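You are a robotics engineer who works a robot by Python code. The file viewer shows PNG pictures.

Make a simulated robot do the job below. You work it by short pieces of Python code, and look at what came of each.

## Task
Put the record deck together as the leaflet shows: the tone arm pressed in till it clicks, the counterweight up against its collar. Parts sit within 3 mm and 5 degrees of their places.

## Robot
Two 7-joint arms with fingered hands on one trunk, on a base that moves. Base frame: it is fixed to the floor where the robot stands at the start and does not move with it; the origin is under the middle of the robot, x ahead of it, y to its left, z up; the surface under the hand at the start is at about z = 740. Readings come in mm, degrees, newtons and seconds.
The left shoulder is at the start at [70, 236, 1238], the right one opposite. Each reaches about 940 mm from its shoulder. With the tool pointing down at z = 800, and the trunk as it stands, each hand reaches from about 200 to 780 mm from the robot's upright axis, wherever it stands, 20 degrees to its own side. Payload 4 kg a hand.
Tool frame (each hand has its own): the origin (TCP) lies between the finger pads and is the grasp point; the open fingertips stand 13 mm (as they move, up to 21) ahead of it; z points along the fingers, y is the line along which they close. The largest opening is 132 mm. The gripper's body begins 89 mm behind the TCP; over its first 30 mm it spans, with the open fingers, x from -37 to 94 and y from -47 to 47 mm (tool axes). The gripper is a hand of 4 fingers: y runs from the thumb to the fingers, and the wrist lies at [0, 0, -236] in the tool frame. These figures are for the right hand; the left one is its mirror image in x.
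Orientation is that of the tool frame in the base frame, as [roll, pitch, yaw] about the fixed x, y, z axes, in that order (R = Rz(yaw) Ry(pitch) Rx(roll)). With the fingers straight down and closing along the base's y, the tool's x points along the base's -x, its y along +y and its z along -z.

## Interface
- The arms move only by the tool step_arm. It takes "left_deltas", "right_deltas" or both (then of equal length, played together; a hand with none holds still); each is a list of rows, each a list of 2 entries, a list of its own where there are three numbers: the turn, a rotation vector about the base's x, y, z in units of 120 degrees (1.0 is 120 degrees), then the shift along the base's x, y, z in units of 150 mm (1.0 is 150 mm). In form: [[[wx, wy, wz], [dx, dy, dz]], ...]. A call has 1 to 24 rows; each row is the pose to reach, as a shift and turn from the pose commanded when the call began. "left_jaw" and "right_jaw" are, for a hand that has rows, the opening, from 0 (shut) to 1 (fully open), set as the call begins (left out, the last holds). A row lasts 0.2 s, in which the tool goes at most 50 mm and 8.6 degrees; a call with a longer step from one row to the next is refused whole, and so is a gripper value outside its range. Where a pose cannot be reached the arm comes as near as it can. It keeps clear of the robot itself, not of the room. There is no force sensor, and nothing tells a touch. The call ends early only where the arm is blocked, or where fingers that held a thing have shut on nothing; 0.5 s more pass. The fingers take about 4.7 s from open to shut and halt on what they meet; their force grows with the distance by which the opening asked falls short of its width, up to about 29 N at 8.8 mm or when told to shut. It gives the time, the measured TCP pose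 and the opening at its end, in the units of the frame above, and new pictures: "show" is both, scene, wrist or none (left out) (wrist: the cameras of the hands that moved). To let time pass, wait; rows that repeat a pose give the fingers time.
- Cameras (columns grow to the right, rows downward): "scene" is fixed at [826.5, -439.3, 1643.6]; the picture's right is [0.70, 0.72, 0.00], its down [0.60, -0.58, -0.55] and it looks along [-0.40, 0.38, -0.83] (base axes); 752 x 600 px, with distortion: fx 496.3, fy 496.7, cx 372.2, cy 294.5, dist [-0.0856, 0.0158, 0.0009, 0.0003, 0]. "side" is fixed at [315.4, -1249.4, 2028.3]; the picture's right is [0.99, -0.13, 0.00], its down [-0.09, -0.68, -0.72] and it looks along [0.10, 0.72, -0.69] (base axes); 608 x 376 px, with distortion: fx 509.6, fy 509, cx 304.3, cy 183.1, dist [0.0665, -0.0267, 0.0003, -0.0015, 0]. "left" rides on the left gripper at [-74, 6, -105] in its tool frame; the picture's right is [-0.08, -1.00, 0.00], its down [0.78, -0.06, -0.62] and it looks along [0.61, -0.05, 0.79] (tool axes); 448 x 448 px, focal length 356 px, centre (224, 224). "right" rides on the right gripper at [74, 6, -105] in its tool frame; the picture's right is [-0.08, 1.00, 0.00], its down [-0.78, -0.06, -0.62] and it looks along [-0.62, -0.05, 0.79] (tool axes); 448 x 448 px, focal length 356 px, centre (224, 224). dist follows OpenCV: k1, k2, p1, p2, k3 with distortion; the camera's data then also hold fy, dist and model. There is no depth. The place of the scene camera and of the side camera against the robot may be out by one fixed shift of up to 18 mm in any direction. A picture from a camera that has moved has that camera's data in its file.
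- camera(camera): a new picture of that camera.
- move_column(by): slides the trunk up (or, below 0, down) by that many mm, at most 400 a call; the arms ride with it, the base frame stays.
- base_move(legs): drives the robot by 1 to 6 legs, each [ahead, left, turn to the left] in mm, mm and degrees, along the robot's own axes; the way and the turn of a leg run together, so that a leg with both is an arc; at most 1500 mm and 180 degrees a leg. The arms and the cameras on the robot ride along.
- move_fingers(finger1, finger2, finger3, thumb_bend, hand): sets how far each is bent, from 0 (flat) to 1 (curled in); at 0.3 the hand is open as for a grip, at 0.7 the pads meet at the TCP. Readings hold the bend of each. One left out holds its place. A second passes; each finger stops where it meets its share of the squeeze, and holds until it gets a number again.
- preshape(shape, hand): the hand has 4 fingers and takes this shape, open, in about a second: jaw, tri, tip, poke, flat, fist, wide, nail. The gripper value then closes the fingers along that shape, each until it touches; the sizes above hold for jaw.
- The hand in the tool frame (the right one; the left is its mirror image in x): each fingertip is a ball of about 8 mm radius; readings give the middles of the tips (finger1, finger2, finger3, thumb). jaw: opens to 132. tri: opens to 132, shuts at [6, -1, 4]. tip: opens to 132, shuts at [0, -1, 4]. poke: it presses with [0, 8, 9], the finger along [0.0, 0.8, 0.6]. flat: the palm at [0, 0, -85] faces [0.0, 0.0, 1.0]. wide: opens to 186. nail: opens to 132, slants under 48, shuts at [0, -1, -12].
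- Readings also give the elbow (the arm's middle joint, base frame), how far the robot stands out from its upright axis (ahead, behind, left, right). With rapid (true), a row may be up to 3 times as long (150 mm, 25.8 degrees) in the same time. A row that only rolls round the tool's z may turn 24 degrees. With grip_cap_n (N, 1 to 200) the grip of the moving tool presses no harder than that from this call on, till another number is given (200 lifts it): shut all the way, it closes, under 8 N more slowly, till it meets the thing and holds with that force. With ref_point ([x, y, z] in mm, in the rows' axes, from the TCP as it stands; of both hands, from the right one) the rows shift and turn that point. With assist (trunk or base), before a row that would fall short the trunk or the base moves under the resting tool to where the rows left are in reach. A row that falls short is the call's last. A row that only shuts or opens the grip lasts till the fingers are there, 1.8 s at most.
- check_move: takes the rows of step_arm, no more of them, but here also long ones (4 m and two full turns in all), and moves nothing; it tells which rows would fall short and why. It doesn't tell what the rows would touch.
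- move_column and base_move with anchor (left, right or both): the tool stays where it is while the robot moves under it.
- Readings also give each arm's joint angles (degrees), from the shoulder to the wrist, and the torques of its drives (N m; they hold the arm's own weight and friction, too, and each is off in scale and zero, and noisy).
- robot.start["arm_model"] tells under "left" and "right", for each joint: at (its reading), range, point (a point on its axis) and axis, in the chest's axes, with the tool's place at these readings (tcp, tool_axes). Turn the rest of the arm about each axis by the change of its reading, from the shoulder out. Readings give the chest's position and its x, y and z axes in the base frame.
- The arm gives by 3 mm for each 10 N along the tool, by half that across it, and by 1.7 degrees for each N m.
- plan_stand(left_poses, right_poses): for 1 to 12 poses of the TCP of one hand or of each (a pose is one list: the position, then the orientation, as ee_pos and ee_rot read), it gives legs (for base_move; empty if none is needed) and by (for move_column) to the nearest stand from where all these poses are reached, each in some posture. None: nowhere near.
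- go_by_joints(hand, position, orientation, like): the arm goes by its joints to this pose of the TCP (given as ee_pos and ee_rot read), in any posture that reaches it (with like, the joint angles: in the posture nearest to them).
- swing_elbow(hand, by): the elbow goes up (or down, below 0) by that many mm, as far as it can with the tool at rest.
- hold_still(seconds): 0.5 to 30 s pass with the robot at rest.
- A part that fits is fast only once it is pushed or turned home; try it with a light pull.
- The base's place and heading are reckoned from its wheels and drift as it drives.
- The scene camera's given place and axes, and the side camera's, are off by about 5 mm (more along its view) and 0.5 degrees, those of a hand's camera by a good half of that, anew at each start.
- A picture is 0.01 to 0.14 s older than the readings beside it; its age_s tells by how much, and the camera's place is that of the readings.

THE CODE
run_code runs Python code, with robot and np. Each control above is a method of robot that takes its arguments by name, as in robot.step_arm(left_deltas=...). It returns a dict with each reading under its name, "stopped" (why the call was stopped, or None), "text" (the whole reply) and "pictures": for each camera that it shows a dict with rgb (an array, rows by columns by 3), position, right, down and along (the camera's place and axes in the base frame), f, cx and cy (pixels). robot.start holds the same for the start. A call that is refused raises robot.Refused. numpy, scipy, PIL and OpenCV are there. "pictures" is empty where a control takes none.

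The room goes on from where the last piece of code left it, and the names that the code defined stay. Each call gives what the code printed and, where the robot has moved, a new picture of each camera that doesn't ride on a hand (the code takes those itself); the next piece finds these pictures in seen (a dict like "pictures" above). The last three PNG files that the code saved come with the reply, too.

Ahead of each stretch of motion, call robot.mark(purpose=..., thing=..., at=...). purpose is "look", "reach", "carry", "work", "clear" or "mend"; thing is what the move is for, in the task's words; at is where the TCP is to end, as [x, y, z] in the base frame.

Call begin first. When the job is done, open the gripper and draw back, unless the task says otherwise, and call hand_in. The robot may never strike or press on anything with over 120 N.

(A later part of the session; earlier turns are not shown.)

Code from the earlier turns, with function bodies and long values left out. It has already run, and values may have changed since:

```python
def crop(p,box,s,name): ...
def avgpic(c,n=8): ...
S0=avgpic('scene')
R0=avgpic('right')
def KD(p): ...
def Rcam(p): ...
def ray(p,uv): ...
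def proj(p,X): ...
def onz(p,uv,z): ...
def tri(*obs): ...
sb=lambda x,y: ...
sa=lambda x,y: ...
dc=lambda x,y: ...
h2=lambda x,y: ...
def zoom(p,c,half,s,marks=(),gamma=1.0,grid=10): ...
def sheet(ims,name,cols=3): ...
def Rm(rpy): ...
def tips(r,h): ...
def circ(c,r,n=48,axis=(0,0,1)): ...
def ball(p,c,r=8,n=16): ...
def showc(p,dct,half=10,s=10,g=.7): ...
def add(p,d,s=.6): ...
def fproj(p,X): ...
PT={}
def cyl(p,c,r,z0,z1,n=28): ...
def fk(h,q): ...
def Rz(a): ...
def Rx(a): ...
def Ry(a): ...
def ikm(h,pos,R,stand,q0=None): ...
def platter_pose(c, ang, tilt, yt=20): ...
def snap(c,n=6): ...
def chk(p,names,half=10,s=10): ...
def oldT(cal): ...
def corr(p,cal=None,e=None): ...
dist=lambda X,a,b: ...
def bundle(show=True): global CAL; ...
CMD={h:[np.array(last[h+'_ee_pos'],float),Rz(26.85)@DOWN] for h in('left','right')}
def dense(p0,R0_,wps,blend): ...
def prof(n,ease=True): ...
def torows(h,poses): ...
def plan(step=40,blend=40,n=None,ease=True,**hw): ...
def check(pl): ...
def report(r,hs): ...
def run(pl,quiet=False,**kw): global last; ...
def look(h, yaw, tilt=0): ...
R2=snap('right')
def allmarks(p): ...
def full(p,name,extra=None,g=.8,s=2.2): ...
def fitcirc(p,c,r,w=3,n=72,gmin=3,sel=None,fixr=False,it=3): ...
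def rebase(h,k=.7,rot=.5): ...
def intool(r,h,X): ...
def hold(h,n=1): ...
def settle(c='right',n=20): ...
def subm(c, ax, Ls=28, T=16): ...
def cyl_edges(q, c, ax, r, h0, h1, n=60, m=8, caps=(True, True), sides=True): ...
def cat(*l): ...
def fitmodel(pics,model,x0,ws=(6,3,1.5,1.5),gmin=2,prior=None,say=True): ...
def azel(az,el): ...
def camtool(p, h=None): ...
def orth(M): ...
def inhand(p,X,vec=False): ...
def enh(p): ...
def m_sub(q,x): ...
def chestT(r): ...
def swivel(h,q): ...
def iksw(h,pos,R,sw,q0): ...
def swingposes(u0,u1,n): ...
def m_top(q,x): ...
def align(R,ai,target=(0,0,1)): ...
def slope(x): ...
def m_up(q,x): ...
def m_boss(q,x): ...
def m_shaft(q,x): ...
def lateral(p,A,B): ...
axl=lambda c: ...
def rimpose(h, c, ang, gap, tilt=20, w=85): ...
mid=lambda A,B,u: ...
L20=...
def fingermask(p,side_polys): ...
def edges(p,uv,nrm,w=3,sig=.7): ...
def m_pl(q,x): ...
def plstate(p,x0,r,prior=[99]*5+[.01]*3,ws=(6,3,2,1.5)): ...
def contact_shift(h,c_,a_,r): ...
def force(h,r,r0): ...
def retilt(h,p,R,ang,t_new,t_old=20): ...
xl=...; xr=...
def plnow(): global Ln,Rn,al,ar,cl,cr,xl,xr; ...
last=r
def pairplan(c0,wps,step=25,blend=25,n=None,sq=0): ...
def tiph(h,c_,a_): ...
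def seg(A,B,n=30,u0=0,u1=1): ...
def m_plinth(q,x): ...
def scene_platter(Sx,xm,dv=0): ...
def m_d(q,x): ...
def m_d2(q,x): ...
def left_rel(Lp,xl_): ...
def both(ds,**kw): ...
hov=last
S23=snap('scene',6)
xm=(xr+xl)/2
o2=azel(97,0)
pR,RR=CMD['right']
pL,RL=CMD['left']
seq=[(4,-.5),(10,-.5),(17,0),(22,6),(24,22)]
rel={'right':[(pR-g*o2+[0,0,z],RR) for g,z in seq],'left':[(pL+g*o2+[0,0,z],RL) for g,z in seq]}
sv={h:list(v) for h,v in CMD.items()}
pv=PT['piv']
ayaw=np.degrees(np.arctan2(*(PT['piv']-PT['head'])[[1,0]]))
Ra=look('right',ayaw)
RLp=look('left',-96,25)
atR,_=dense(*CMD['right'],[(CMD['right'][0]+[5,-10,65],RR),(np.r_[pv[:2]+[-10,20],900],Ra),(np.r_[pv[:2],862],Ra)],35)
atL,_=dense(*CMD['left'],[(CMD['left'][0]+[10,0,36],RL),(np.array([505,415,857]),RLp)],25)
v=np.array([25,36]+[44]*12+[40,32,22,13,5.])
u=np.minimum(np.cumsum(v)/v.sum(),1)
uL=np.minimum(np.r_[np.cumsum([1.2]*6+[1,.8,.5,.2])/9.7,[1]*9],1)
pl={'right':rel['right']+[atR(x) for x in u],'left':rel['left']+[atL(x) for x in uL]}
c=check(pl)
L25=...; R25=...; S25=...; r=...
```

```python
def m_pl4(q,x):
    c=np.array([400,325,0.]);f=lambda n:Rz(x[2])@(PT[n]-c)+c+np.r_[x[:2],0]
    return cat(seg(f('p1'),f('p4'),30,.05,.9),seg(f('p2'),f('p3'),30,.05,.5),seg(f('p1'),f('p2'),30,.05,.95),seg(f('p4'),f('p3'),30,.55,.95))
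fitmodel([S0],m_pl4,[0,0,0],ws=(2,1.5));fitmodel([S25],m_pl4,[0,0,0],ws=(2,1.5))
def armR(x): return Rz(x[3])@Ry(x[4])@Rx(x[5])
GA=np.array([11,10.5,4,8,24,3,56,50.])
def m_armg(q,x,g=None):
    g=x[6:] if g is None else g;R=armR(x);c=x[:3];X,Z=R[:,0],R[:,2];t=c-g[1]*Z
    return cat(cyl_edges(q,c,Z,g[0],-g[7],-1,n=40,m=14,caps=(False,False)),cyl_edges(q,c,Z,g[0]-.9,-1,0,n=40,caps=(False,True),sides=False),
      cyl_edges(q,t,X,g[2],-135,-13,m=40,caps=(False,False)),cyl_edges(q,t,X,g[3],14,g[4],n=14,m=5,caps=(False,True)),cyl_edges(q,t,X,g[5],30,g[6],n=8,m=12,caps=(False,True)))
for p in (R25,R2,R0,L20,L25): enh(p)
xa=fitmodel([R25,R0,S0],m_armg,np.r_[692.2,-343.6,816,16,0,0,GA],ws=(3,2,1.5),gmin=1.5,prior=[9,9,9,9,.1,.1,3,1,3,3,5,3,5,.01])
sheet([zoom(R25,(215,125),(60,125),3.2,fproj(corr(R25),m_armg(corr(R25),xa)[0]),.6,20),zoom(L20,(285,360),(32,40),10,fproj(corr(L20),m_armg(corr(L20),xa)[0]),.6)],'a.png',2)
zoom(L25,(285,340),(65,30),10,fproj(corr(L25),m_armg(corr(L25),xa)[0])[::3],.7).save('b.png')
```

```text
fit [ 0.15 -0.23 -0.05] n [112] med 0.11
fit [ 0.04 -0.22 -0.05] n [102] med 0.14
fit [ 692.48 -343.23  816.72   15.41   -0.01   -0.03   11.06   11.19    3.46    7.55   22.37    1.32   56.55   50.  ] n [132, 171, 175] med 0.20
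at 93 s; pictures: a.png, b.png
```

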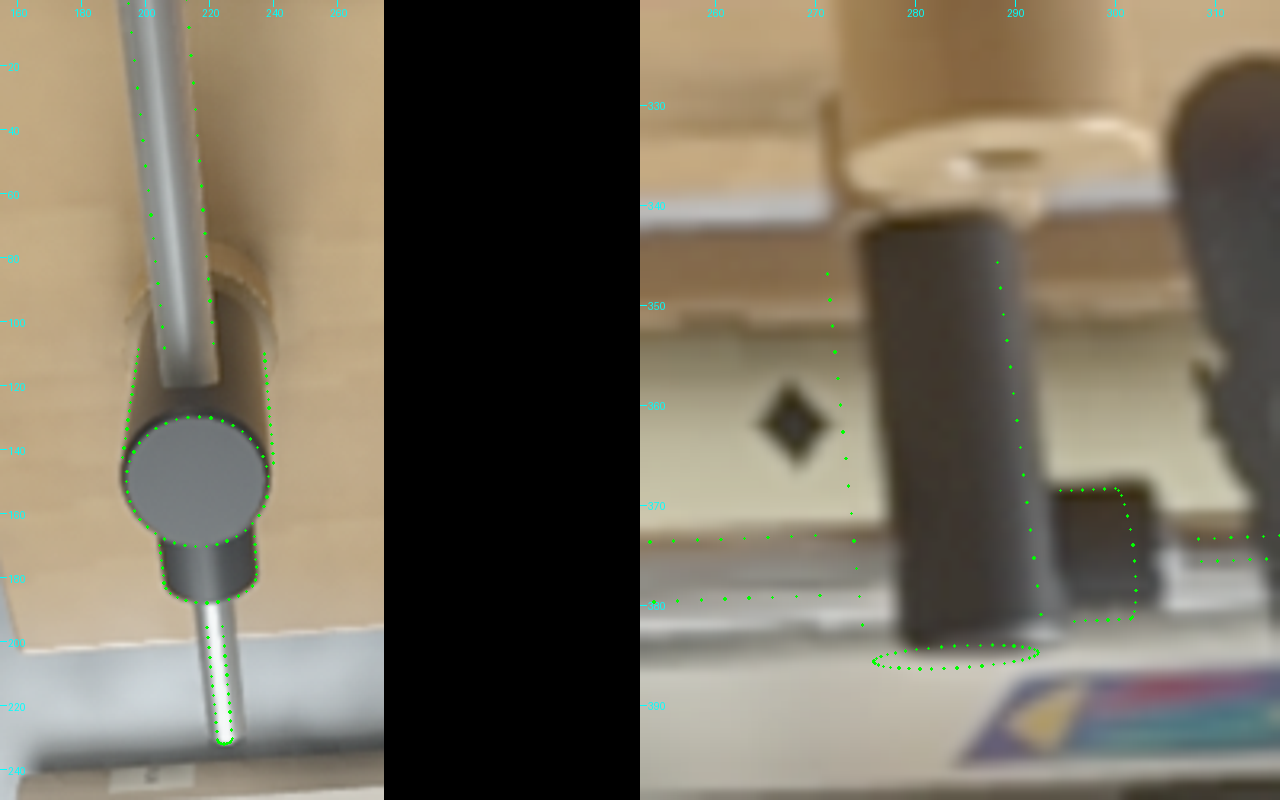

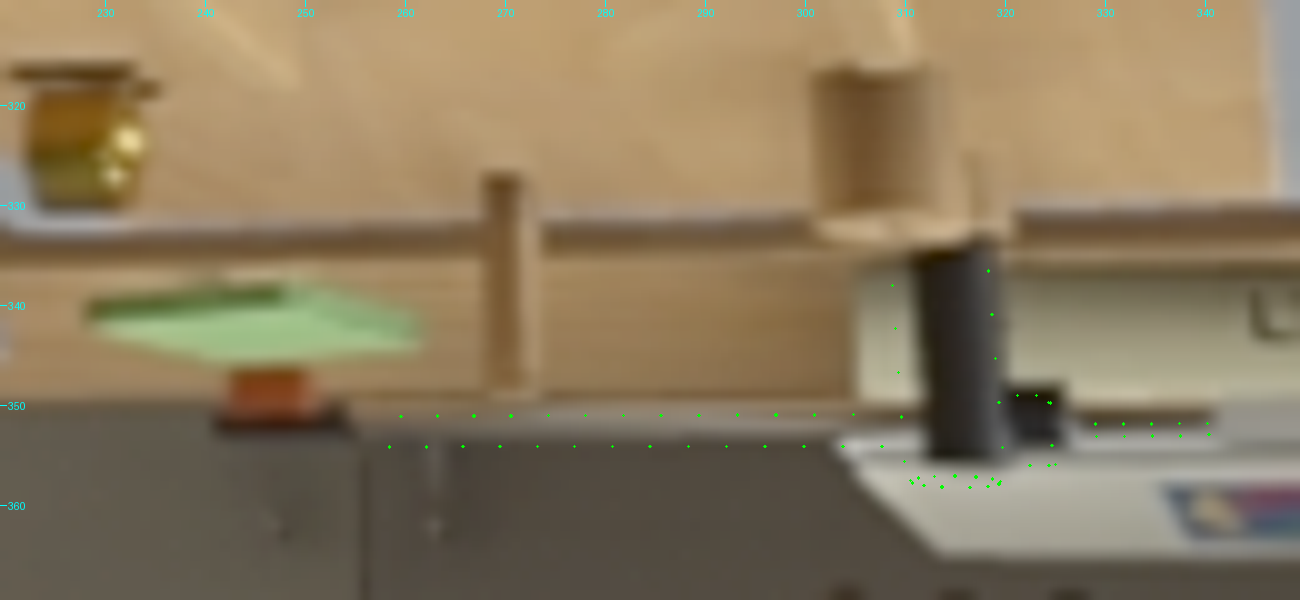

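```python
GA=np.array([10.5,10.5,3.9,7.5,22.4,2.9,56.5,49.5])
def m_arm(q,x):
    g=GA;R=armR(x);c=x[:3];X,Z=R[:,0],R[:,2];t=c-g[1]*Z
    return cat(cyl_edges(q,c,Z,g[0],-g[7],-1,n=40,m=14,caps=(False,False)),cyl_edges(q,c,Z,g[0]-.3,-1,-.3,n=40,caps=(False,True),sides=False),
      cyl_edges(q,t,X,g[2],-135,-13,m=40,caps=(False,False)),cyl_edges(q,t,X,g[3],14,g[4],n=14,m=5,caps=(False,True)))
rebase('right',.6,0)
r=run(plan(n=6,right=[(np.array([692.4,-343.4,810.3])-Ra@[0,-1,0],Ra)]),right_jaw=.34,grip_cap_n=16)
R26=enh(settle());x26=fitmodel([R26],m_arm,[692.5,-343.3,816.3,15.7,0,0],ws=(5,3,2,1.5),gmin=1.5,prior=[9,9,9,9,.1,.1])
print(inhand(R26,x26[:3]),inhand(R26,armR(x26)[:,0],True))
full(R26,'a.png',np.vstack([m_arm(corr(R26),x26)[0]]+[circ(t,8,24,t-corr(R26)['position']) for t in camtool(R26)[0]+np.array(last['right_fingertips'])@camtool(R26)[1].T]),g=.7)
```

```text
t 95.0 chest [52.1, 11.5, 1237.4]
right pos [ 692.4 -342.3  810.5] err [0.27 0.14 0.2 ] rerr [-0.07 -0.12 -0.15] w 45.0 bend [0.57, 0.57, 0.57, 0.56]
   tips [[24.1, 30.3, 5.5], [-0.4, 29.9, 5.0], [-23.3, 30.1, 5.1], [0.9, -32.9, 4.2]] 
   q [95.7, 81.5, -117.7, 83.6, -67.7, 3.0, 13.6] tq [9.83, -2.9, 6.12, -0.28, 0.18, -0.08, -0.04]
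fit [ 692.38 -343.44  817.84   15.85    2.57    0.02] n [114] med 0.09
[-0.21 -0.83 -5.76] [-1.    0.    0.05]
at 95 s; pictures: scene, side, a.png
```

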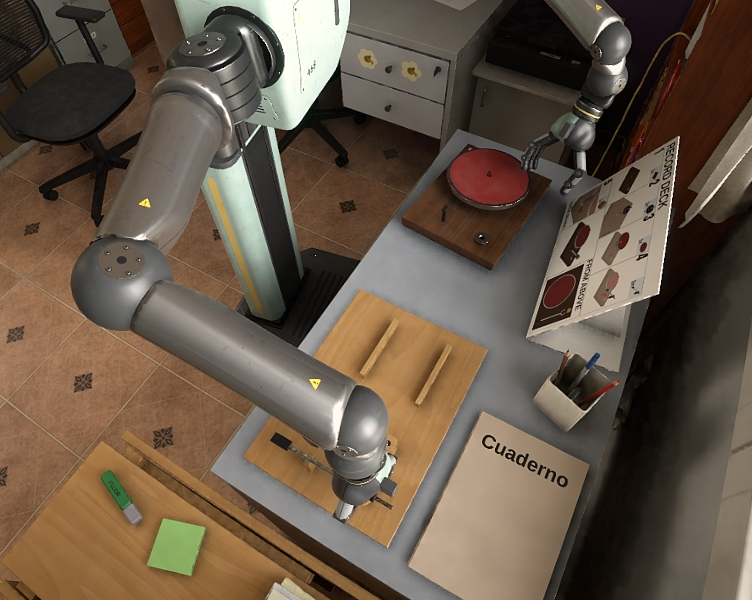

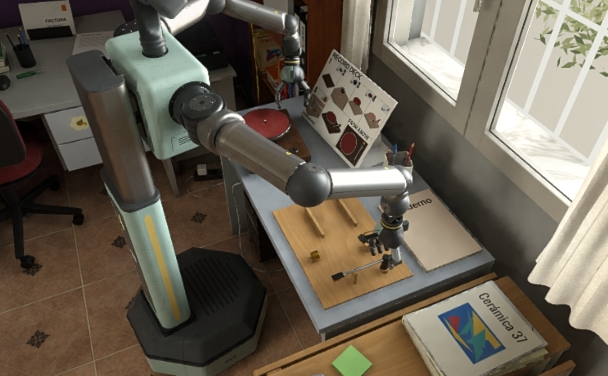

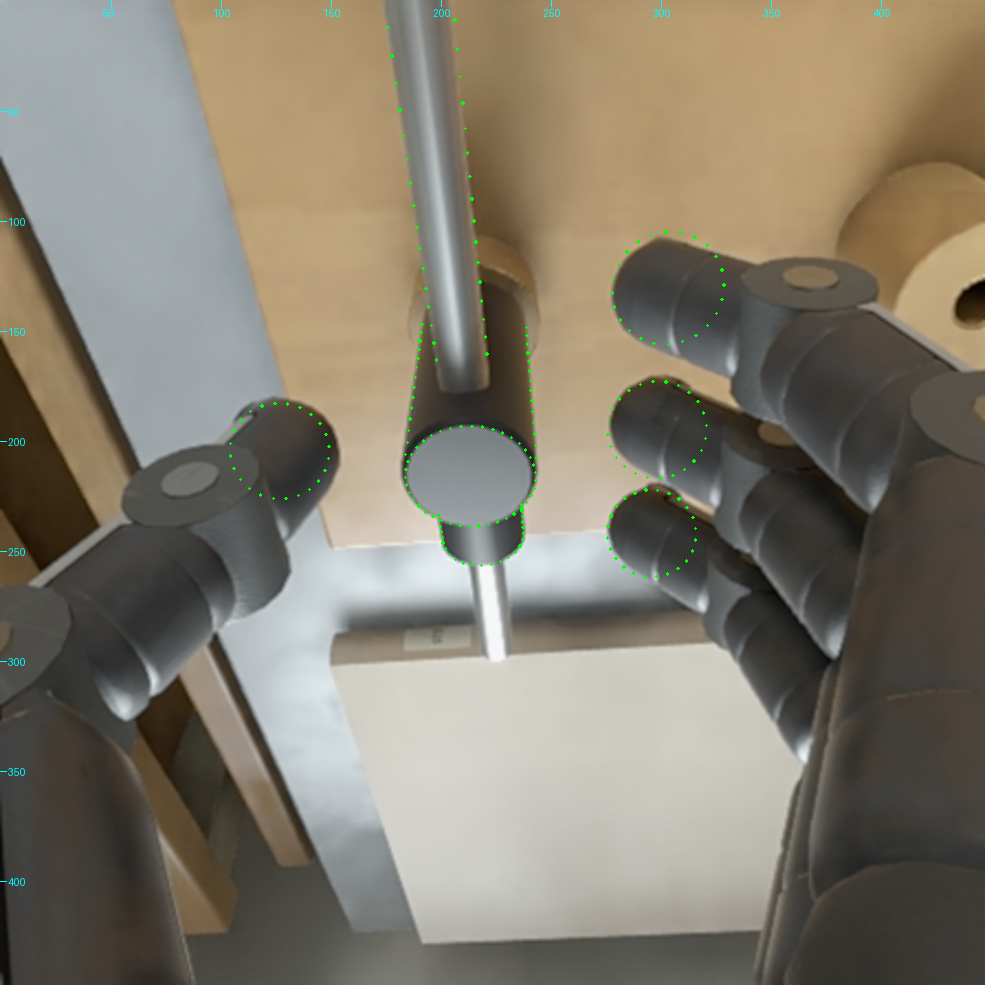

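```python
r=run(hold('right'),right_jaw=0.0,grip_cap_n=16)
R27=enh(settle());x27=fitmodel([R27],m_arm,x26,ws=(5,3,2,1.5),gmin=1.5,prior=[9,9,9,9,1,1])
print(inhand(R27,x27[:3]),inhand(R27,armR(x27)[:,0],True))
full(R27,'a.png',m_arm(corr(R27),x27)[0],g=.7)
L27=snap('left',4);zoom(L27,(285,345),(65,35),9,(),.7).save('b.png')
```

```text
t 97.3 chest [52.1, 11.6, 1237.4]
right pos [ 692.3 -342.1  810.5] err [0.17 0.34 0.2 ] rerr [ 0.03 -0.1  -0.15] w 13.2 bend [0.7, 0.66, 0.68, 0.64]
   tips [[23.5, 8.3, 4.0], [0.0, 15.1, 4.7], [-23.3, 12.1, 4.6], [-0.2, -19.1, 2.5]] 
   q [95.7, 81.6, -117.7, 83.6, -67.7, 3.1, 13.6] tq [9.92, -2.07, 6.42, -0.75, -0.01, -0.21, -0.04]
fit [ 693.21 -343.67  817.55   15.92    2.74   -0.36] n [106] med 0.07
[-1.   -1.43 -5.46] [-1.    0.    0.05]
at 97 s; pictures: scene, side, a.png, b.png
```

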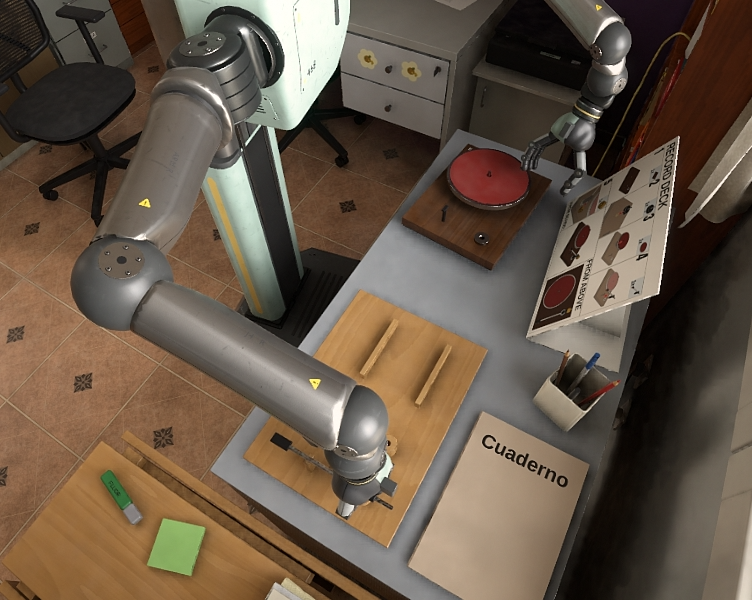

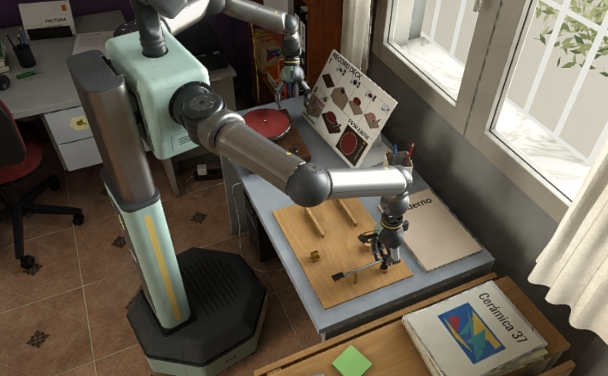

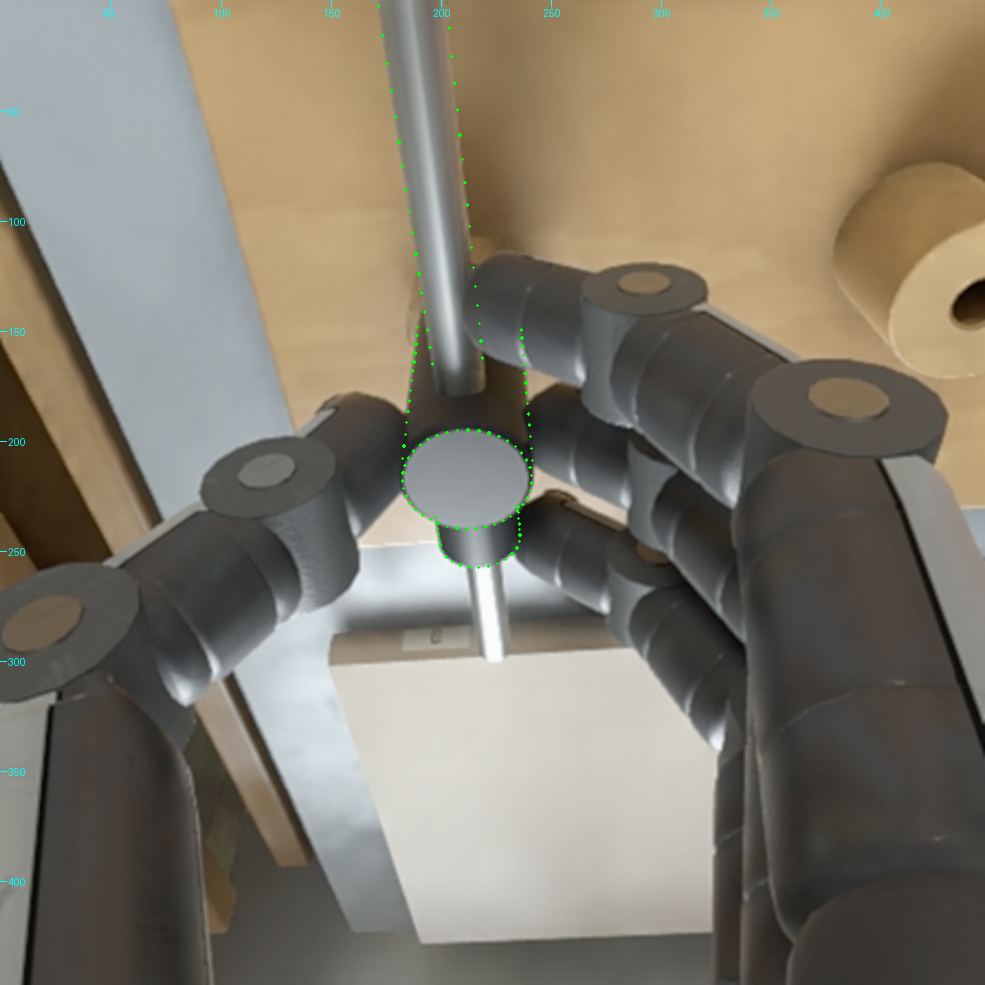

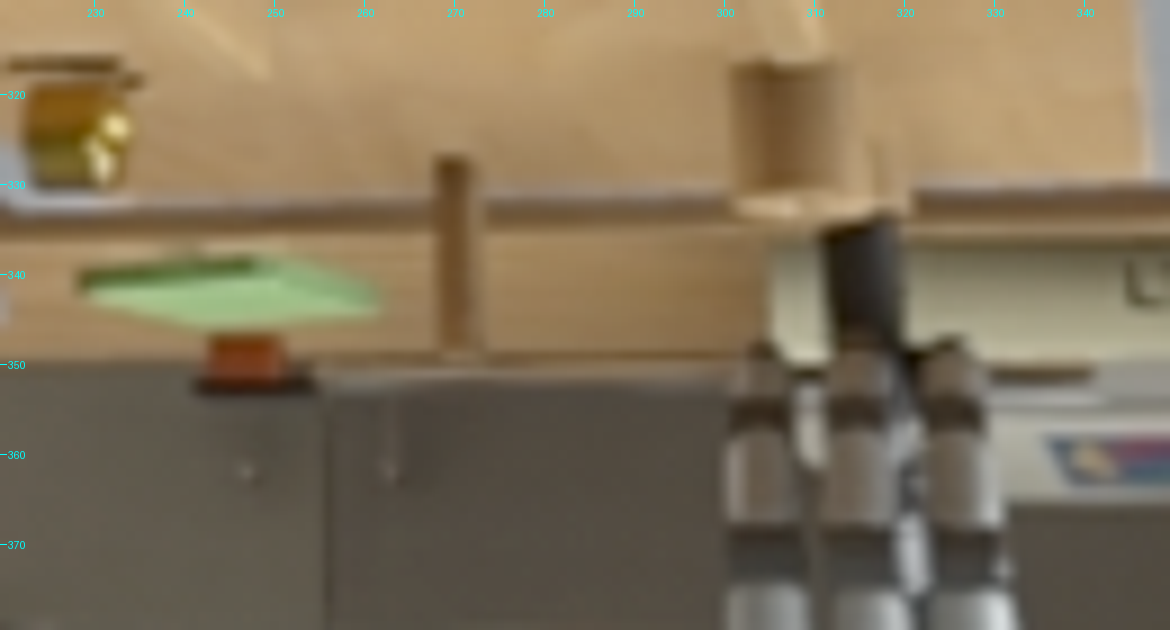

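```python
robot.mark(purpose='carry',thing='tone arm',at=[483,226,828])
p0,R0c=CMD['right']
r=run({'right':[(p0+[0,0,z],R0c) for z in(3,9,17,25,34,43,50)]})
R28=enh(settle());x28=fitmodel([R28],m_arm,x27+[0,0,50,0,0,0],ws=(8,5,3,2,1.5),gmin=1.5,prior=[9,9,9,9,1,1])
print(inhand(R28,x28[:3]),inhand(R28,armR(x28)[:,0],True))
full(R28,'a.png',m_arm(corr(R28),x28)[0],g=.7)
L28=snap('left',4);zoom(L28,(285,355),(65,35),9,(),.7).save('b.png')
```

```text
t 99.2 chest [52.1, 11.5, 1237.4]
right pos [ 693.4 -341.6  859.6] err [ 1.27  0.84 -0.7 ] rerr [ 0.03 -0.1  -0.25] w 13.2 bend [0.7, 0.66, 0.68, 0.64]
   tips [[23.5, 8.3, 4.0], [0.0, 14.4, 6.2], [-23.3, 12.1, 4.6], [-0.2, -19.1, 2.5]] 
   q [100.5, 83.9, -113.1, 85.8, -77.0, 1.8, 13.0] tq [10.6, -4.8, 7.41, -0.16, 0.0, 0.07, -0.06]
fit [ 694.41 -344.12  867.57   15.86    2.43   -2.  ] n [100] med 0.12
[-0.76 -1.15 -5.68] [-1.    0.    0.05]
at 99 s; pictures: scene, side, a.png, b.png
```

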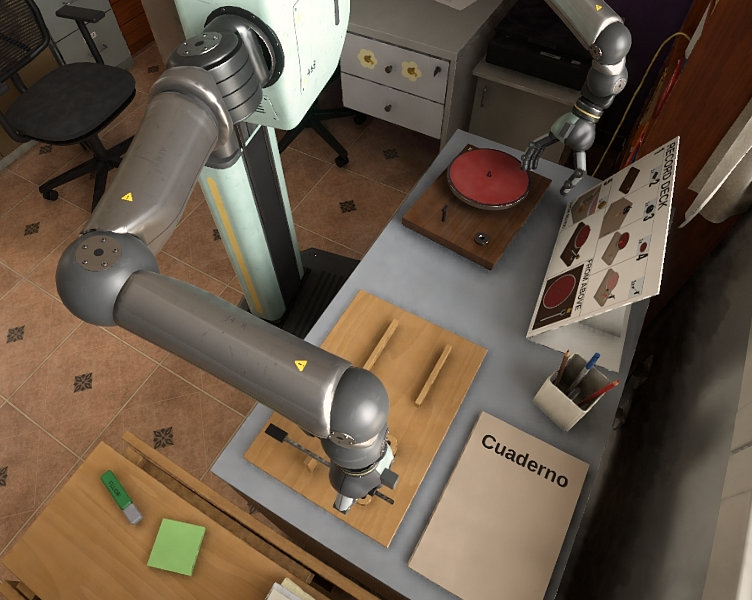

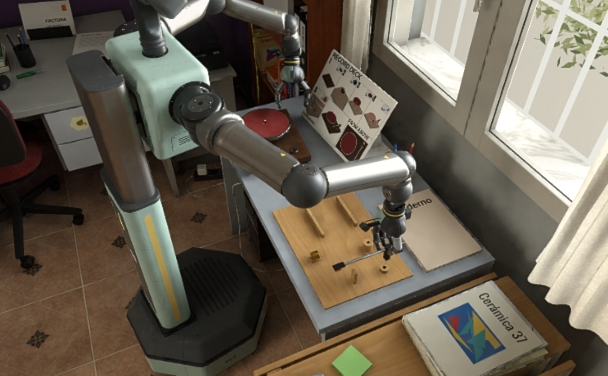

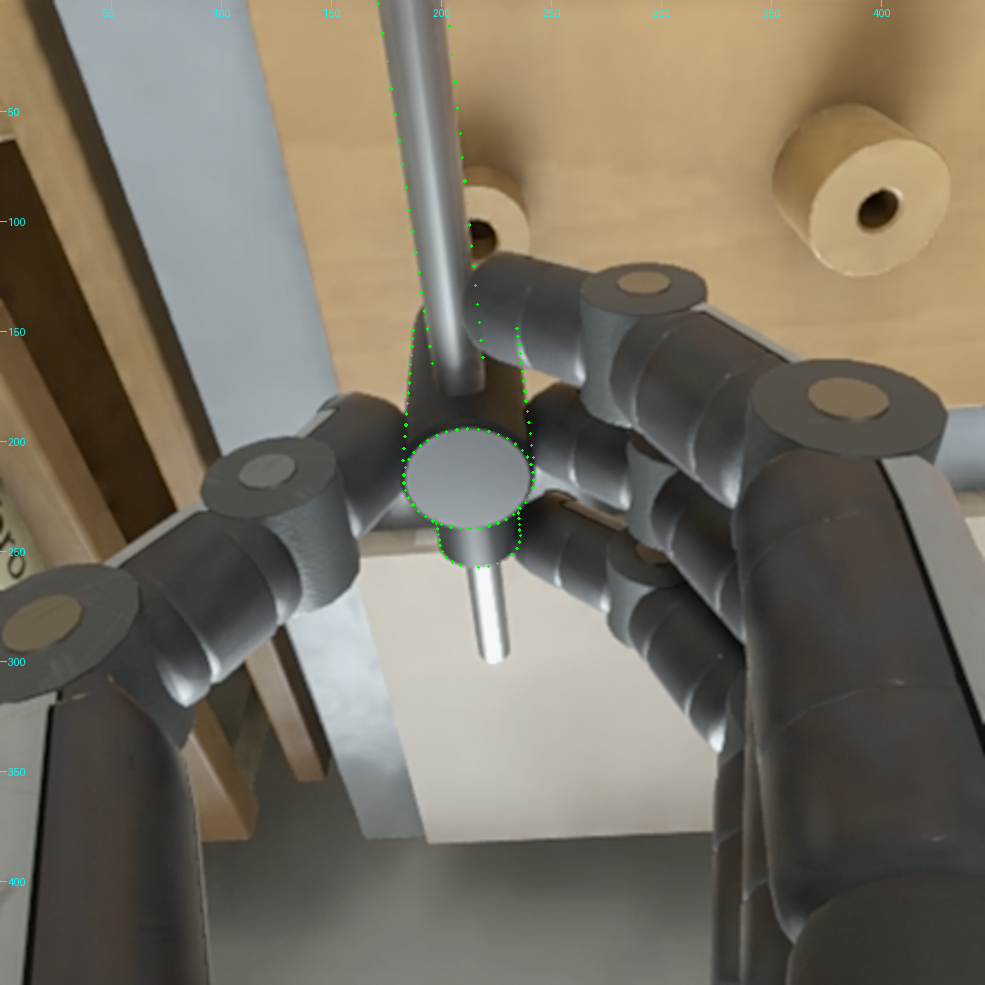

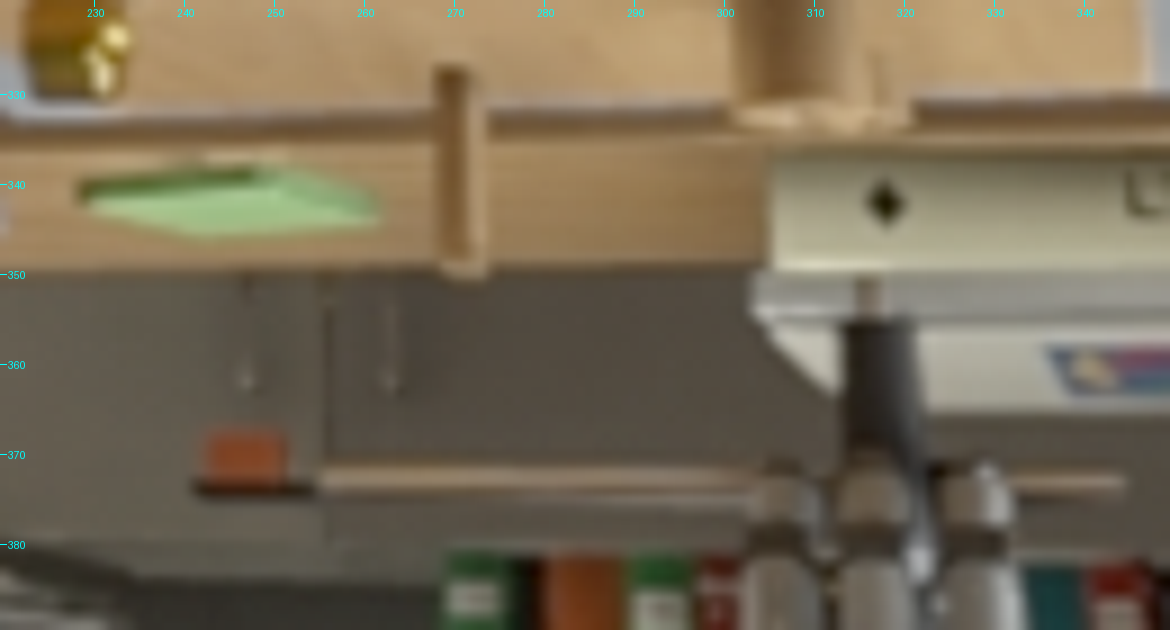

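```python
sk=PT['sock'].copy();Rs=look('right',10.8);pin_t=np.array([-.5,-1.8,0])
tg=np.r_[sk[:2],856]-Rs@pin_t
pl=plan(step=32,blend=30,right=[(np.r_[tg[:2]+[10,-30],868],Rs),(tg,Rs)]);c=check(pl)
if 'every row is in reach' in c['text']:
    r=run(pl);print(r['right_elbow'])
    R29=enh(settle());L29=enh(snap('left',4));S29=snap('scene',6);D29=snap('side',6)
    t,Rt=camtool(R29);x29=fitmodel([R29],m_arm,np.r_[t+Rt@inhand(R28,x28[:3]),10.8,2.5,-1],ws=(8,5,3,2,1.5),gmin=1.5,prior=[9,9,9,9,1,1])
    print(inhand(R29,x29[:3]),inhand(R29,armR(x29)[:,0],True))
    full(R29,'a.png',np.vstack([m_arm(corr(R29),x29)[0],circ(sk,18),sk]),g=.7)
    zoom(L29,(170,280),(140,80),4.5,(),.7,20).save('b.png')
```

```text
23 rows; every row is in reach
right fingertips at the last pose, as now bent (base frame): [[459.0, 229.0, 852.0], [480.0, 240.0, 851.0], [503.0, 242.0, 852.0], [487.0, 207.0, 854.0]]
t 104.7 chest [50.0, 14.7, 1238.9]
right pos [483.4 225.8 858.2] err [ 0.37 -0.62  2.2 ] rerr [0.2  0.04 0.1 ] w 13.5 bend [0.7, 0.66, 0.68, 0.64]
   tips [[23.5, 8.3, 4.0], [-0.1, 15.0, 5.5], [-23.3, 12.1, 4.6], [-0.2, -19.1, 2.5]] 
   q [98.0, 9.3, -112.5, 96.2, -67.9, 5.4, 102.2] tq [20.07, -0.13, 7.31, -0.39, 0.14, -0.01, -0.02]
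[537.7, -34.3, 1273.6]
fit [484.43 224.31 862.94  11.39   1.93  -1.21] n [101] med 0.06
[-1.5  -1.46 -4.8 ] [-1.    0.    0.03]
at 105 s; pictures: scene, side, a.png, b.png
```

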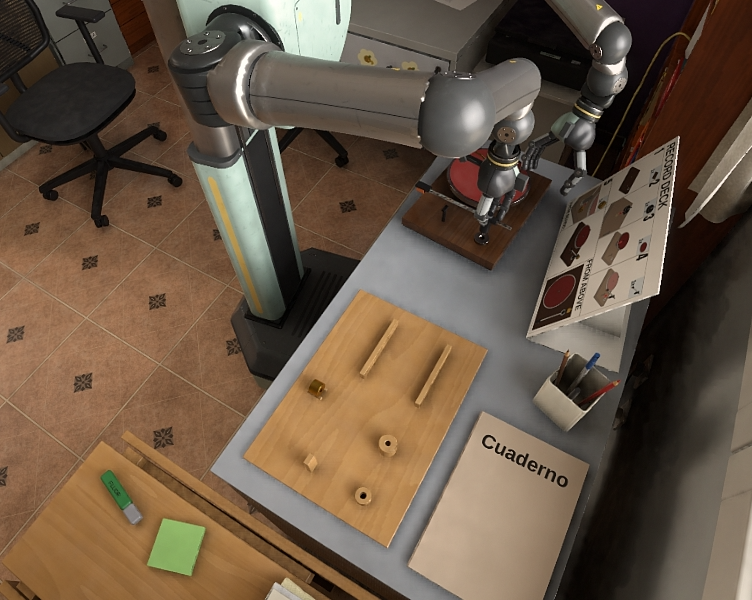

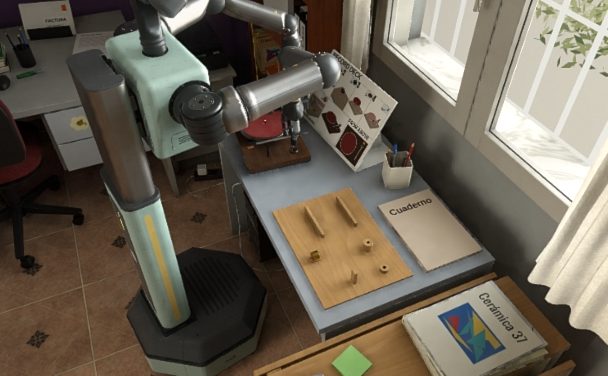

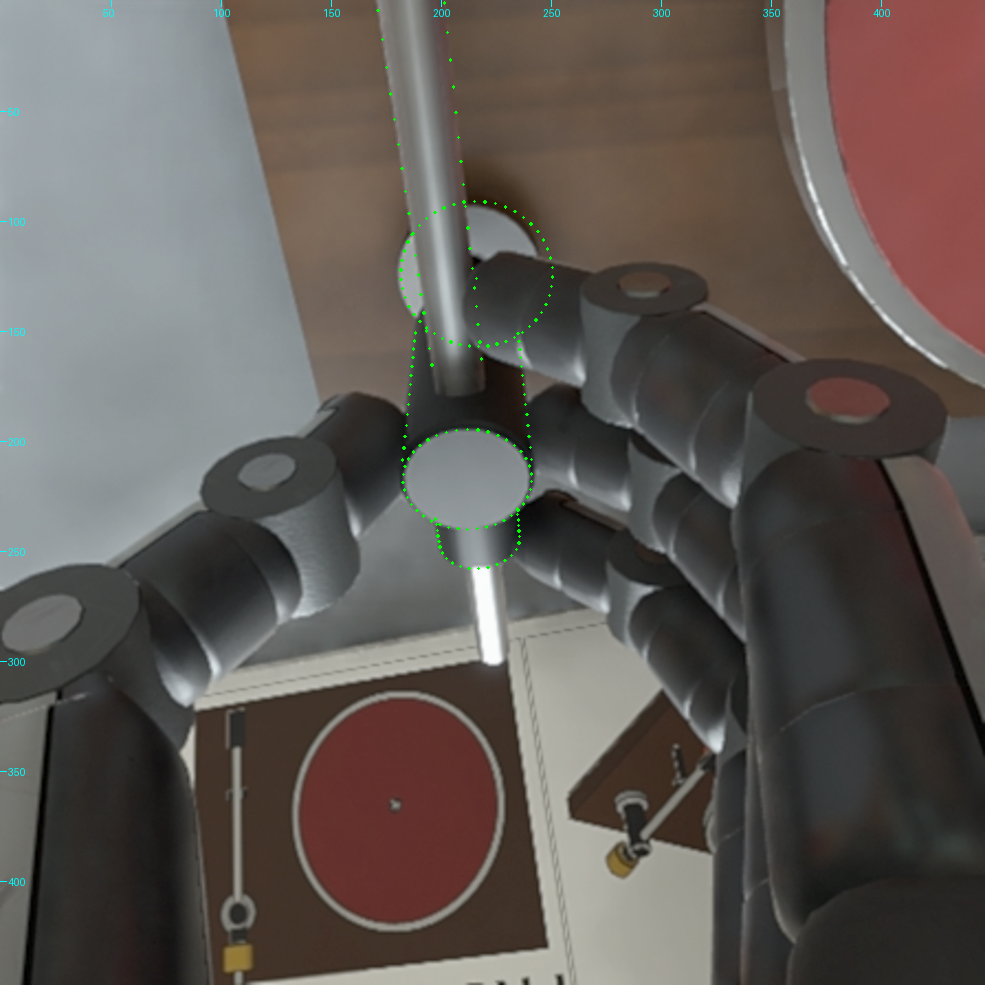

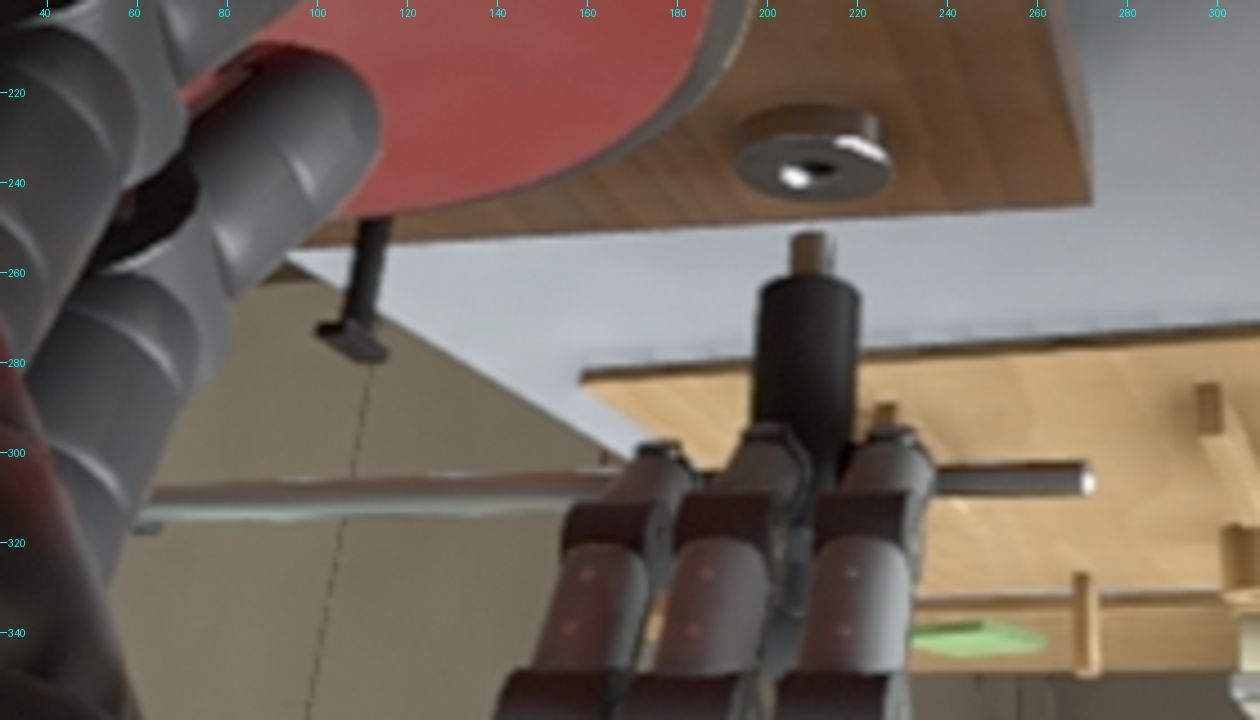

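```python
Z=np.array([0,0,1.])
def m_sock(q,x): return cyl_edges(q,np.r_[x[:2],783.2],Z,x[2],-8,0,n=80,caps=(False,True),sides=False)
def onlybox(p,boxes):
    p=dict(p);p['mask']=np.ones(p['rgb'].shape[:2],np.uint8)
    for x0,y0,x1,y1 in boxes: p['mask'][y0:y1,x0:x1]=0
    return p
sL=fitmodel([L29],m_sock,np.r_[sk[:2]+[1.5,0],17],ws=(3,2,1.2),gmin=2)
sR=fitmodel([onlybox(R29,[(175,106,187,140),(214,85,244,112)])],m_sock,np.r_[sk[:2]+[0,-1],17],ws=(4,2,1.2),gmin=3)
def m_post(q,x,zb):
    ax=slope(x[2:4]);c=np.r_[x[:2],zb];return cyl_edges(q,c,ax,x[4],1,26,m=16,caps=(False,False))
pL_=fitmodel([L29],lambda q,x:m_post(q,x,813.5),np.r_[sL[:2],0,0,10.5],ws=(3,2,1.2),gmin=2,prior=[9,9,30,30,3])
print('left lateral',lateral(L29,pL_[:2]-13*pL_[2:4]/100,sL[:2]))
bot=x29[:3]-62*armR(x29)[:,2];print('right lateral',lateral(R29,bot,sR[:2]),lateral(R29,x29[:3],sR[:2]))
ql=corr(L29);q=corr(R29);Sq=corr(S29)
axl=lambda c,z0=783,z1=865:np.array([[c[0],c[1],z] for z in range(z0,z1,3)])
sheet([zoom(L29,(210,265),40,6,fproj(ql,np.vstack([m_sock(ql,sL)[0],axl(sL),m_post(ql,pL_,813.5)[0]])),.6),zoom(R29,(213,160),80,3,fproj(q,np.vstack([m_sock(q,sR)[0],cyl_edges(q,np.r_[sR[:2],813.5],Z,10.5,0,49.5,n=20,m=12)[0]])),.5),zoom(S29,(483,228),20,12,fproj(Sq,axl(sk)),.6)],'a.png')
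zoom(R29,(205,155),40,10,fproj(q,cyl_edges(q,np.r_[sR[:2],813.5],Z,10.5,0,49.5,n=20,m=12)[0]),.45).save('b.png')
```

```text
fit [484.79 222.45  17.33] n [78] med 0.18
fit [484.08 223.1   16.91] n [29] med 0.12
fit [485.18 222.36  -1.08  -4.96  10.31] n [32] med 0.01
left lateral (array([ 1.  , -0.09]), np.float64(0.47161881708862274))
right lateral (array([-0.05,  1.  ]), np.float64(-0.4168363213996942)) (array([-0.05,  1.  ]), np.float64(1.1865730579023688))
at 105 s; pictures: a.png, b.png
```

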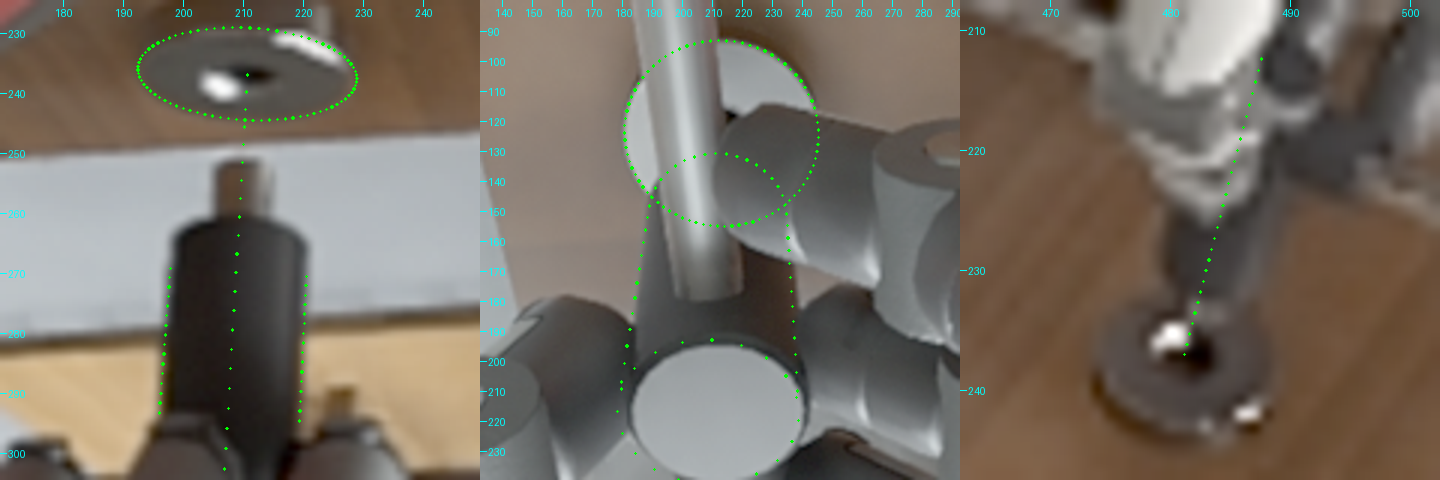

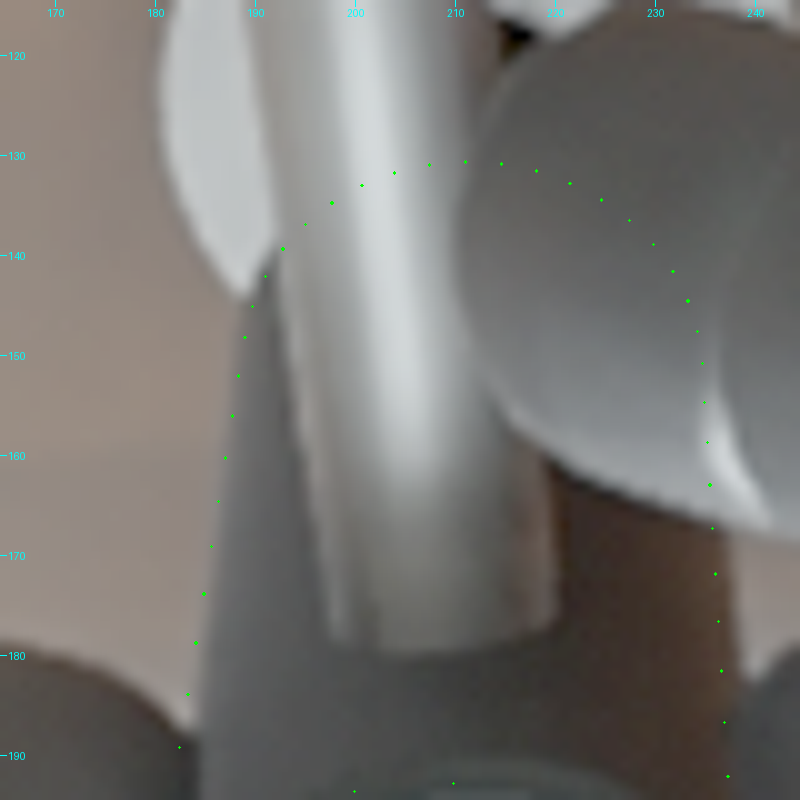

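```python
p0,R0c=CMD['right'];tipw=p0+R0c@[-1,-3,57];Q=Rz(10.8)@Rx(1.4)@Rz(-10.8)
Q=Rz(-.3)@Q
r=run(plan(n=4,right=[(tipw+Q@(p0-tipw)+[-.45,.5,-14.5],Q@R0c)]))
def armnow(name='a.png'):
    global Rn,Ln,xn,sL,sR,gap
    Rn=enh(snap('right',3));Ln=enh(snap('left',3));t,Rt=camtool(Rn)
    xn=fitmodel([Rn],m_arm,np.r_[t+Rt@inhand(R29,x29[:3]),11,2,0],ws=(8,5,3,2,1.5),gmin=1.5,prior=[9,9,9,9,1,1]);print('  in hand',inhand(Rn,xn[:3]))
    zb=last['right_ee_pos'][2]-44.7
    ql=corr(Ln);q=corr(Rn)
    sheet([zoom(Ln,(210,250),35,8,(),.6),zoom(Rn,(213,180),80,3.5,(),.5),zoom(Ln,(120,270),35,8,(),.6),zoom(Ln,(250,275),35,8,(),.6)],name,2)
armnow()
sL=fitmodel([onlybox(Ln,[(185,220,235,240)])],m_sock,sL,ws=(3,2,1.2),gmin=2)
pL_=fitmodel([onlybox(Ln,[(185,252,235,280)])],lambda q,x:m_post(q,x,799),np.r_[sL[:2],0,0,10.5],ws=(3,2,1.2),gmin=2,prior=[9,9,30,30,3])
print('left lateral',lateral(Ln,pL_[:2]-13*pL_[2:4]/100,sL[:2]))
sR=fitmodel([onlybox(Rn,[(170,118,188,155),(215,95,244,112)])],m_sock,sR,ws=(4,2,1.2),gmin=3,prior=[9,9,.05])
print('right lateral',lateral(Rn,xn[:3]-62*armR(xn)[:,2],sR[:2]),lateral(Rn,xn[:3],sR[:2]))
```

```text
t 105.8 chest [50.0, 14.7, 1238.9]
right pos [483.3 225.3 842.4] err [ 0.45 -0.25  0.84] rerr [-0.28 -0.15  0.2 ] w 13.6 bend [0.7, 0.66, 0.68, 0.64]
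   tips [[23.5, 8.3, 4.0], [-0.1, 15.0, 5.5], [-23.3, 10.6, 5.4], [-0.2, -19.1, 2.5]] 
   q [96.2, 9.9, -113.2, 96.1, -66.3, 3.2, 102.0] tq [19.15, 0.33, 6.56, -1.14, 0.15, -0.12, -0.07]
fit [484.43 223.34 847.27  10.51   2.34   0.13] n [101] med 0.09
  in hand [-0.86 -1.52 -5.77]
fit [484.81 222.87  17.18] n [49] med 0.09
fit [485.84 222.7   -2.73 -15.87  10.25] n [32] med 0.02
left lateral (array([ 1.  , -0.09]), np.float64(1.2081968693048835))
fit [483.66 223.18  16.93] n [21] med 0.04
right lateral (array([-0.08,  1.  ]), np.float64(-0.02660001355150567)) (array([-0.08,  1.  ]), np.float64(0.0987152572639633))
at 106 s; pictures: scene, side, a.png
```

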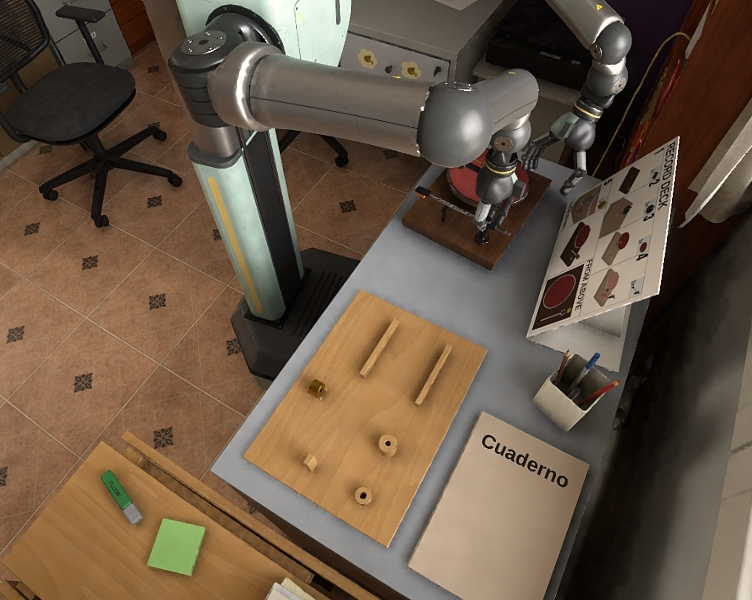

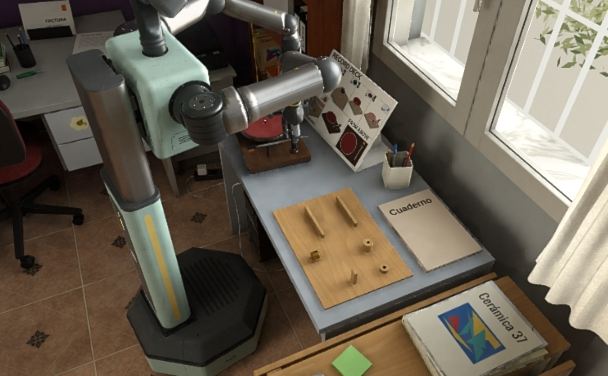

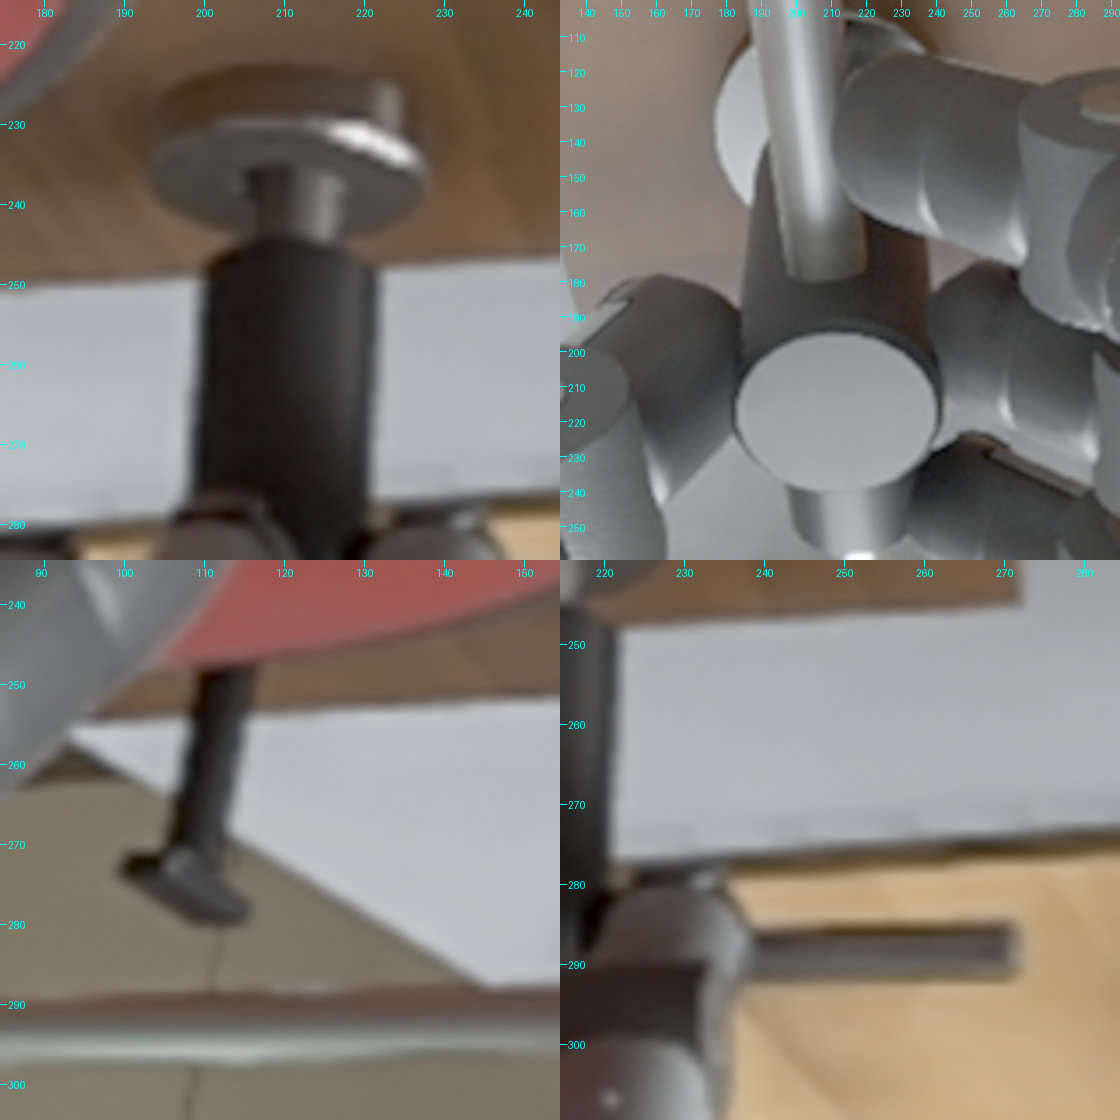

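```python
hov=last;pH,RH=CMD['right'][0].copy(),CMD['right'][1];pH=pH+[-1,.1,0]
robot.mark(purpose='work',thing='tone arm',at=[float(v) for v in pH-[0,0,14]])
r=run({'right':[(pH+[0,0,z],RH) for z in(0,-2,-5,-8,-11,-14)]})
print('F',force('right',r,hov));armnow()
```

```text
t 107.3 chest [49.1, 14.7, 1238.4]
right pos [483.  225.5 830.2] err [ 1.15 -0.15  2.64] rerr [-0.2  -0.04  0.1 ] w 14.0 bend [0.7, 0.66, 0.68, 0.64]
   tips [[23.5, 8.3, 4.0], [-0.1, 15.0, 5.5], [-23.3, 10.6, 5.4], [-0.2, -19.1, 2.5]] 
   q [95.0, 9.6, -113.7, 95.2, -65.6, 2.3, 101.4] tq [17.24, -0.24, 4.65, -1.16, 0.28, -0.37, -0.06]
F [-0.76 -0.9   6.64]
fit [482.31 223.87 837.12  10.45   2.28   0.26] n [99] med 0.07
  in hand [-0.8  -1.63 -6.23]
at 107 s; pictures: scene, side, a.png
```

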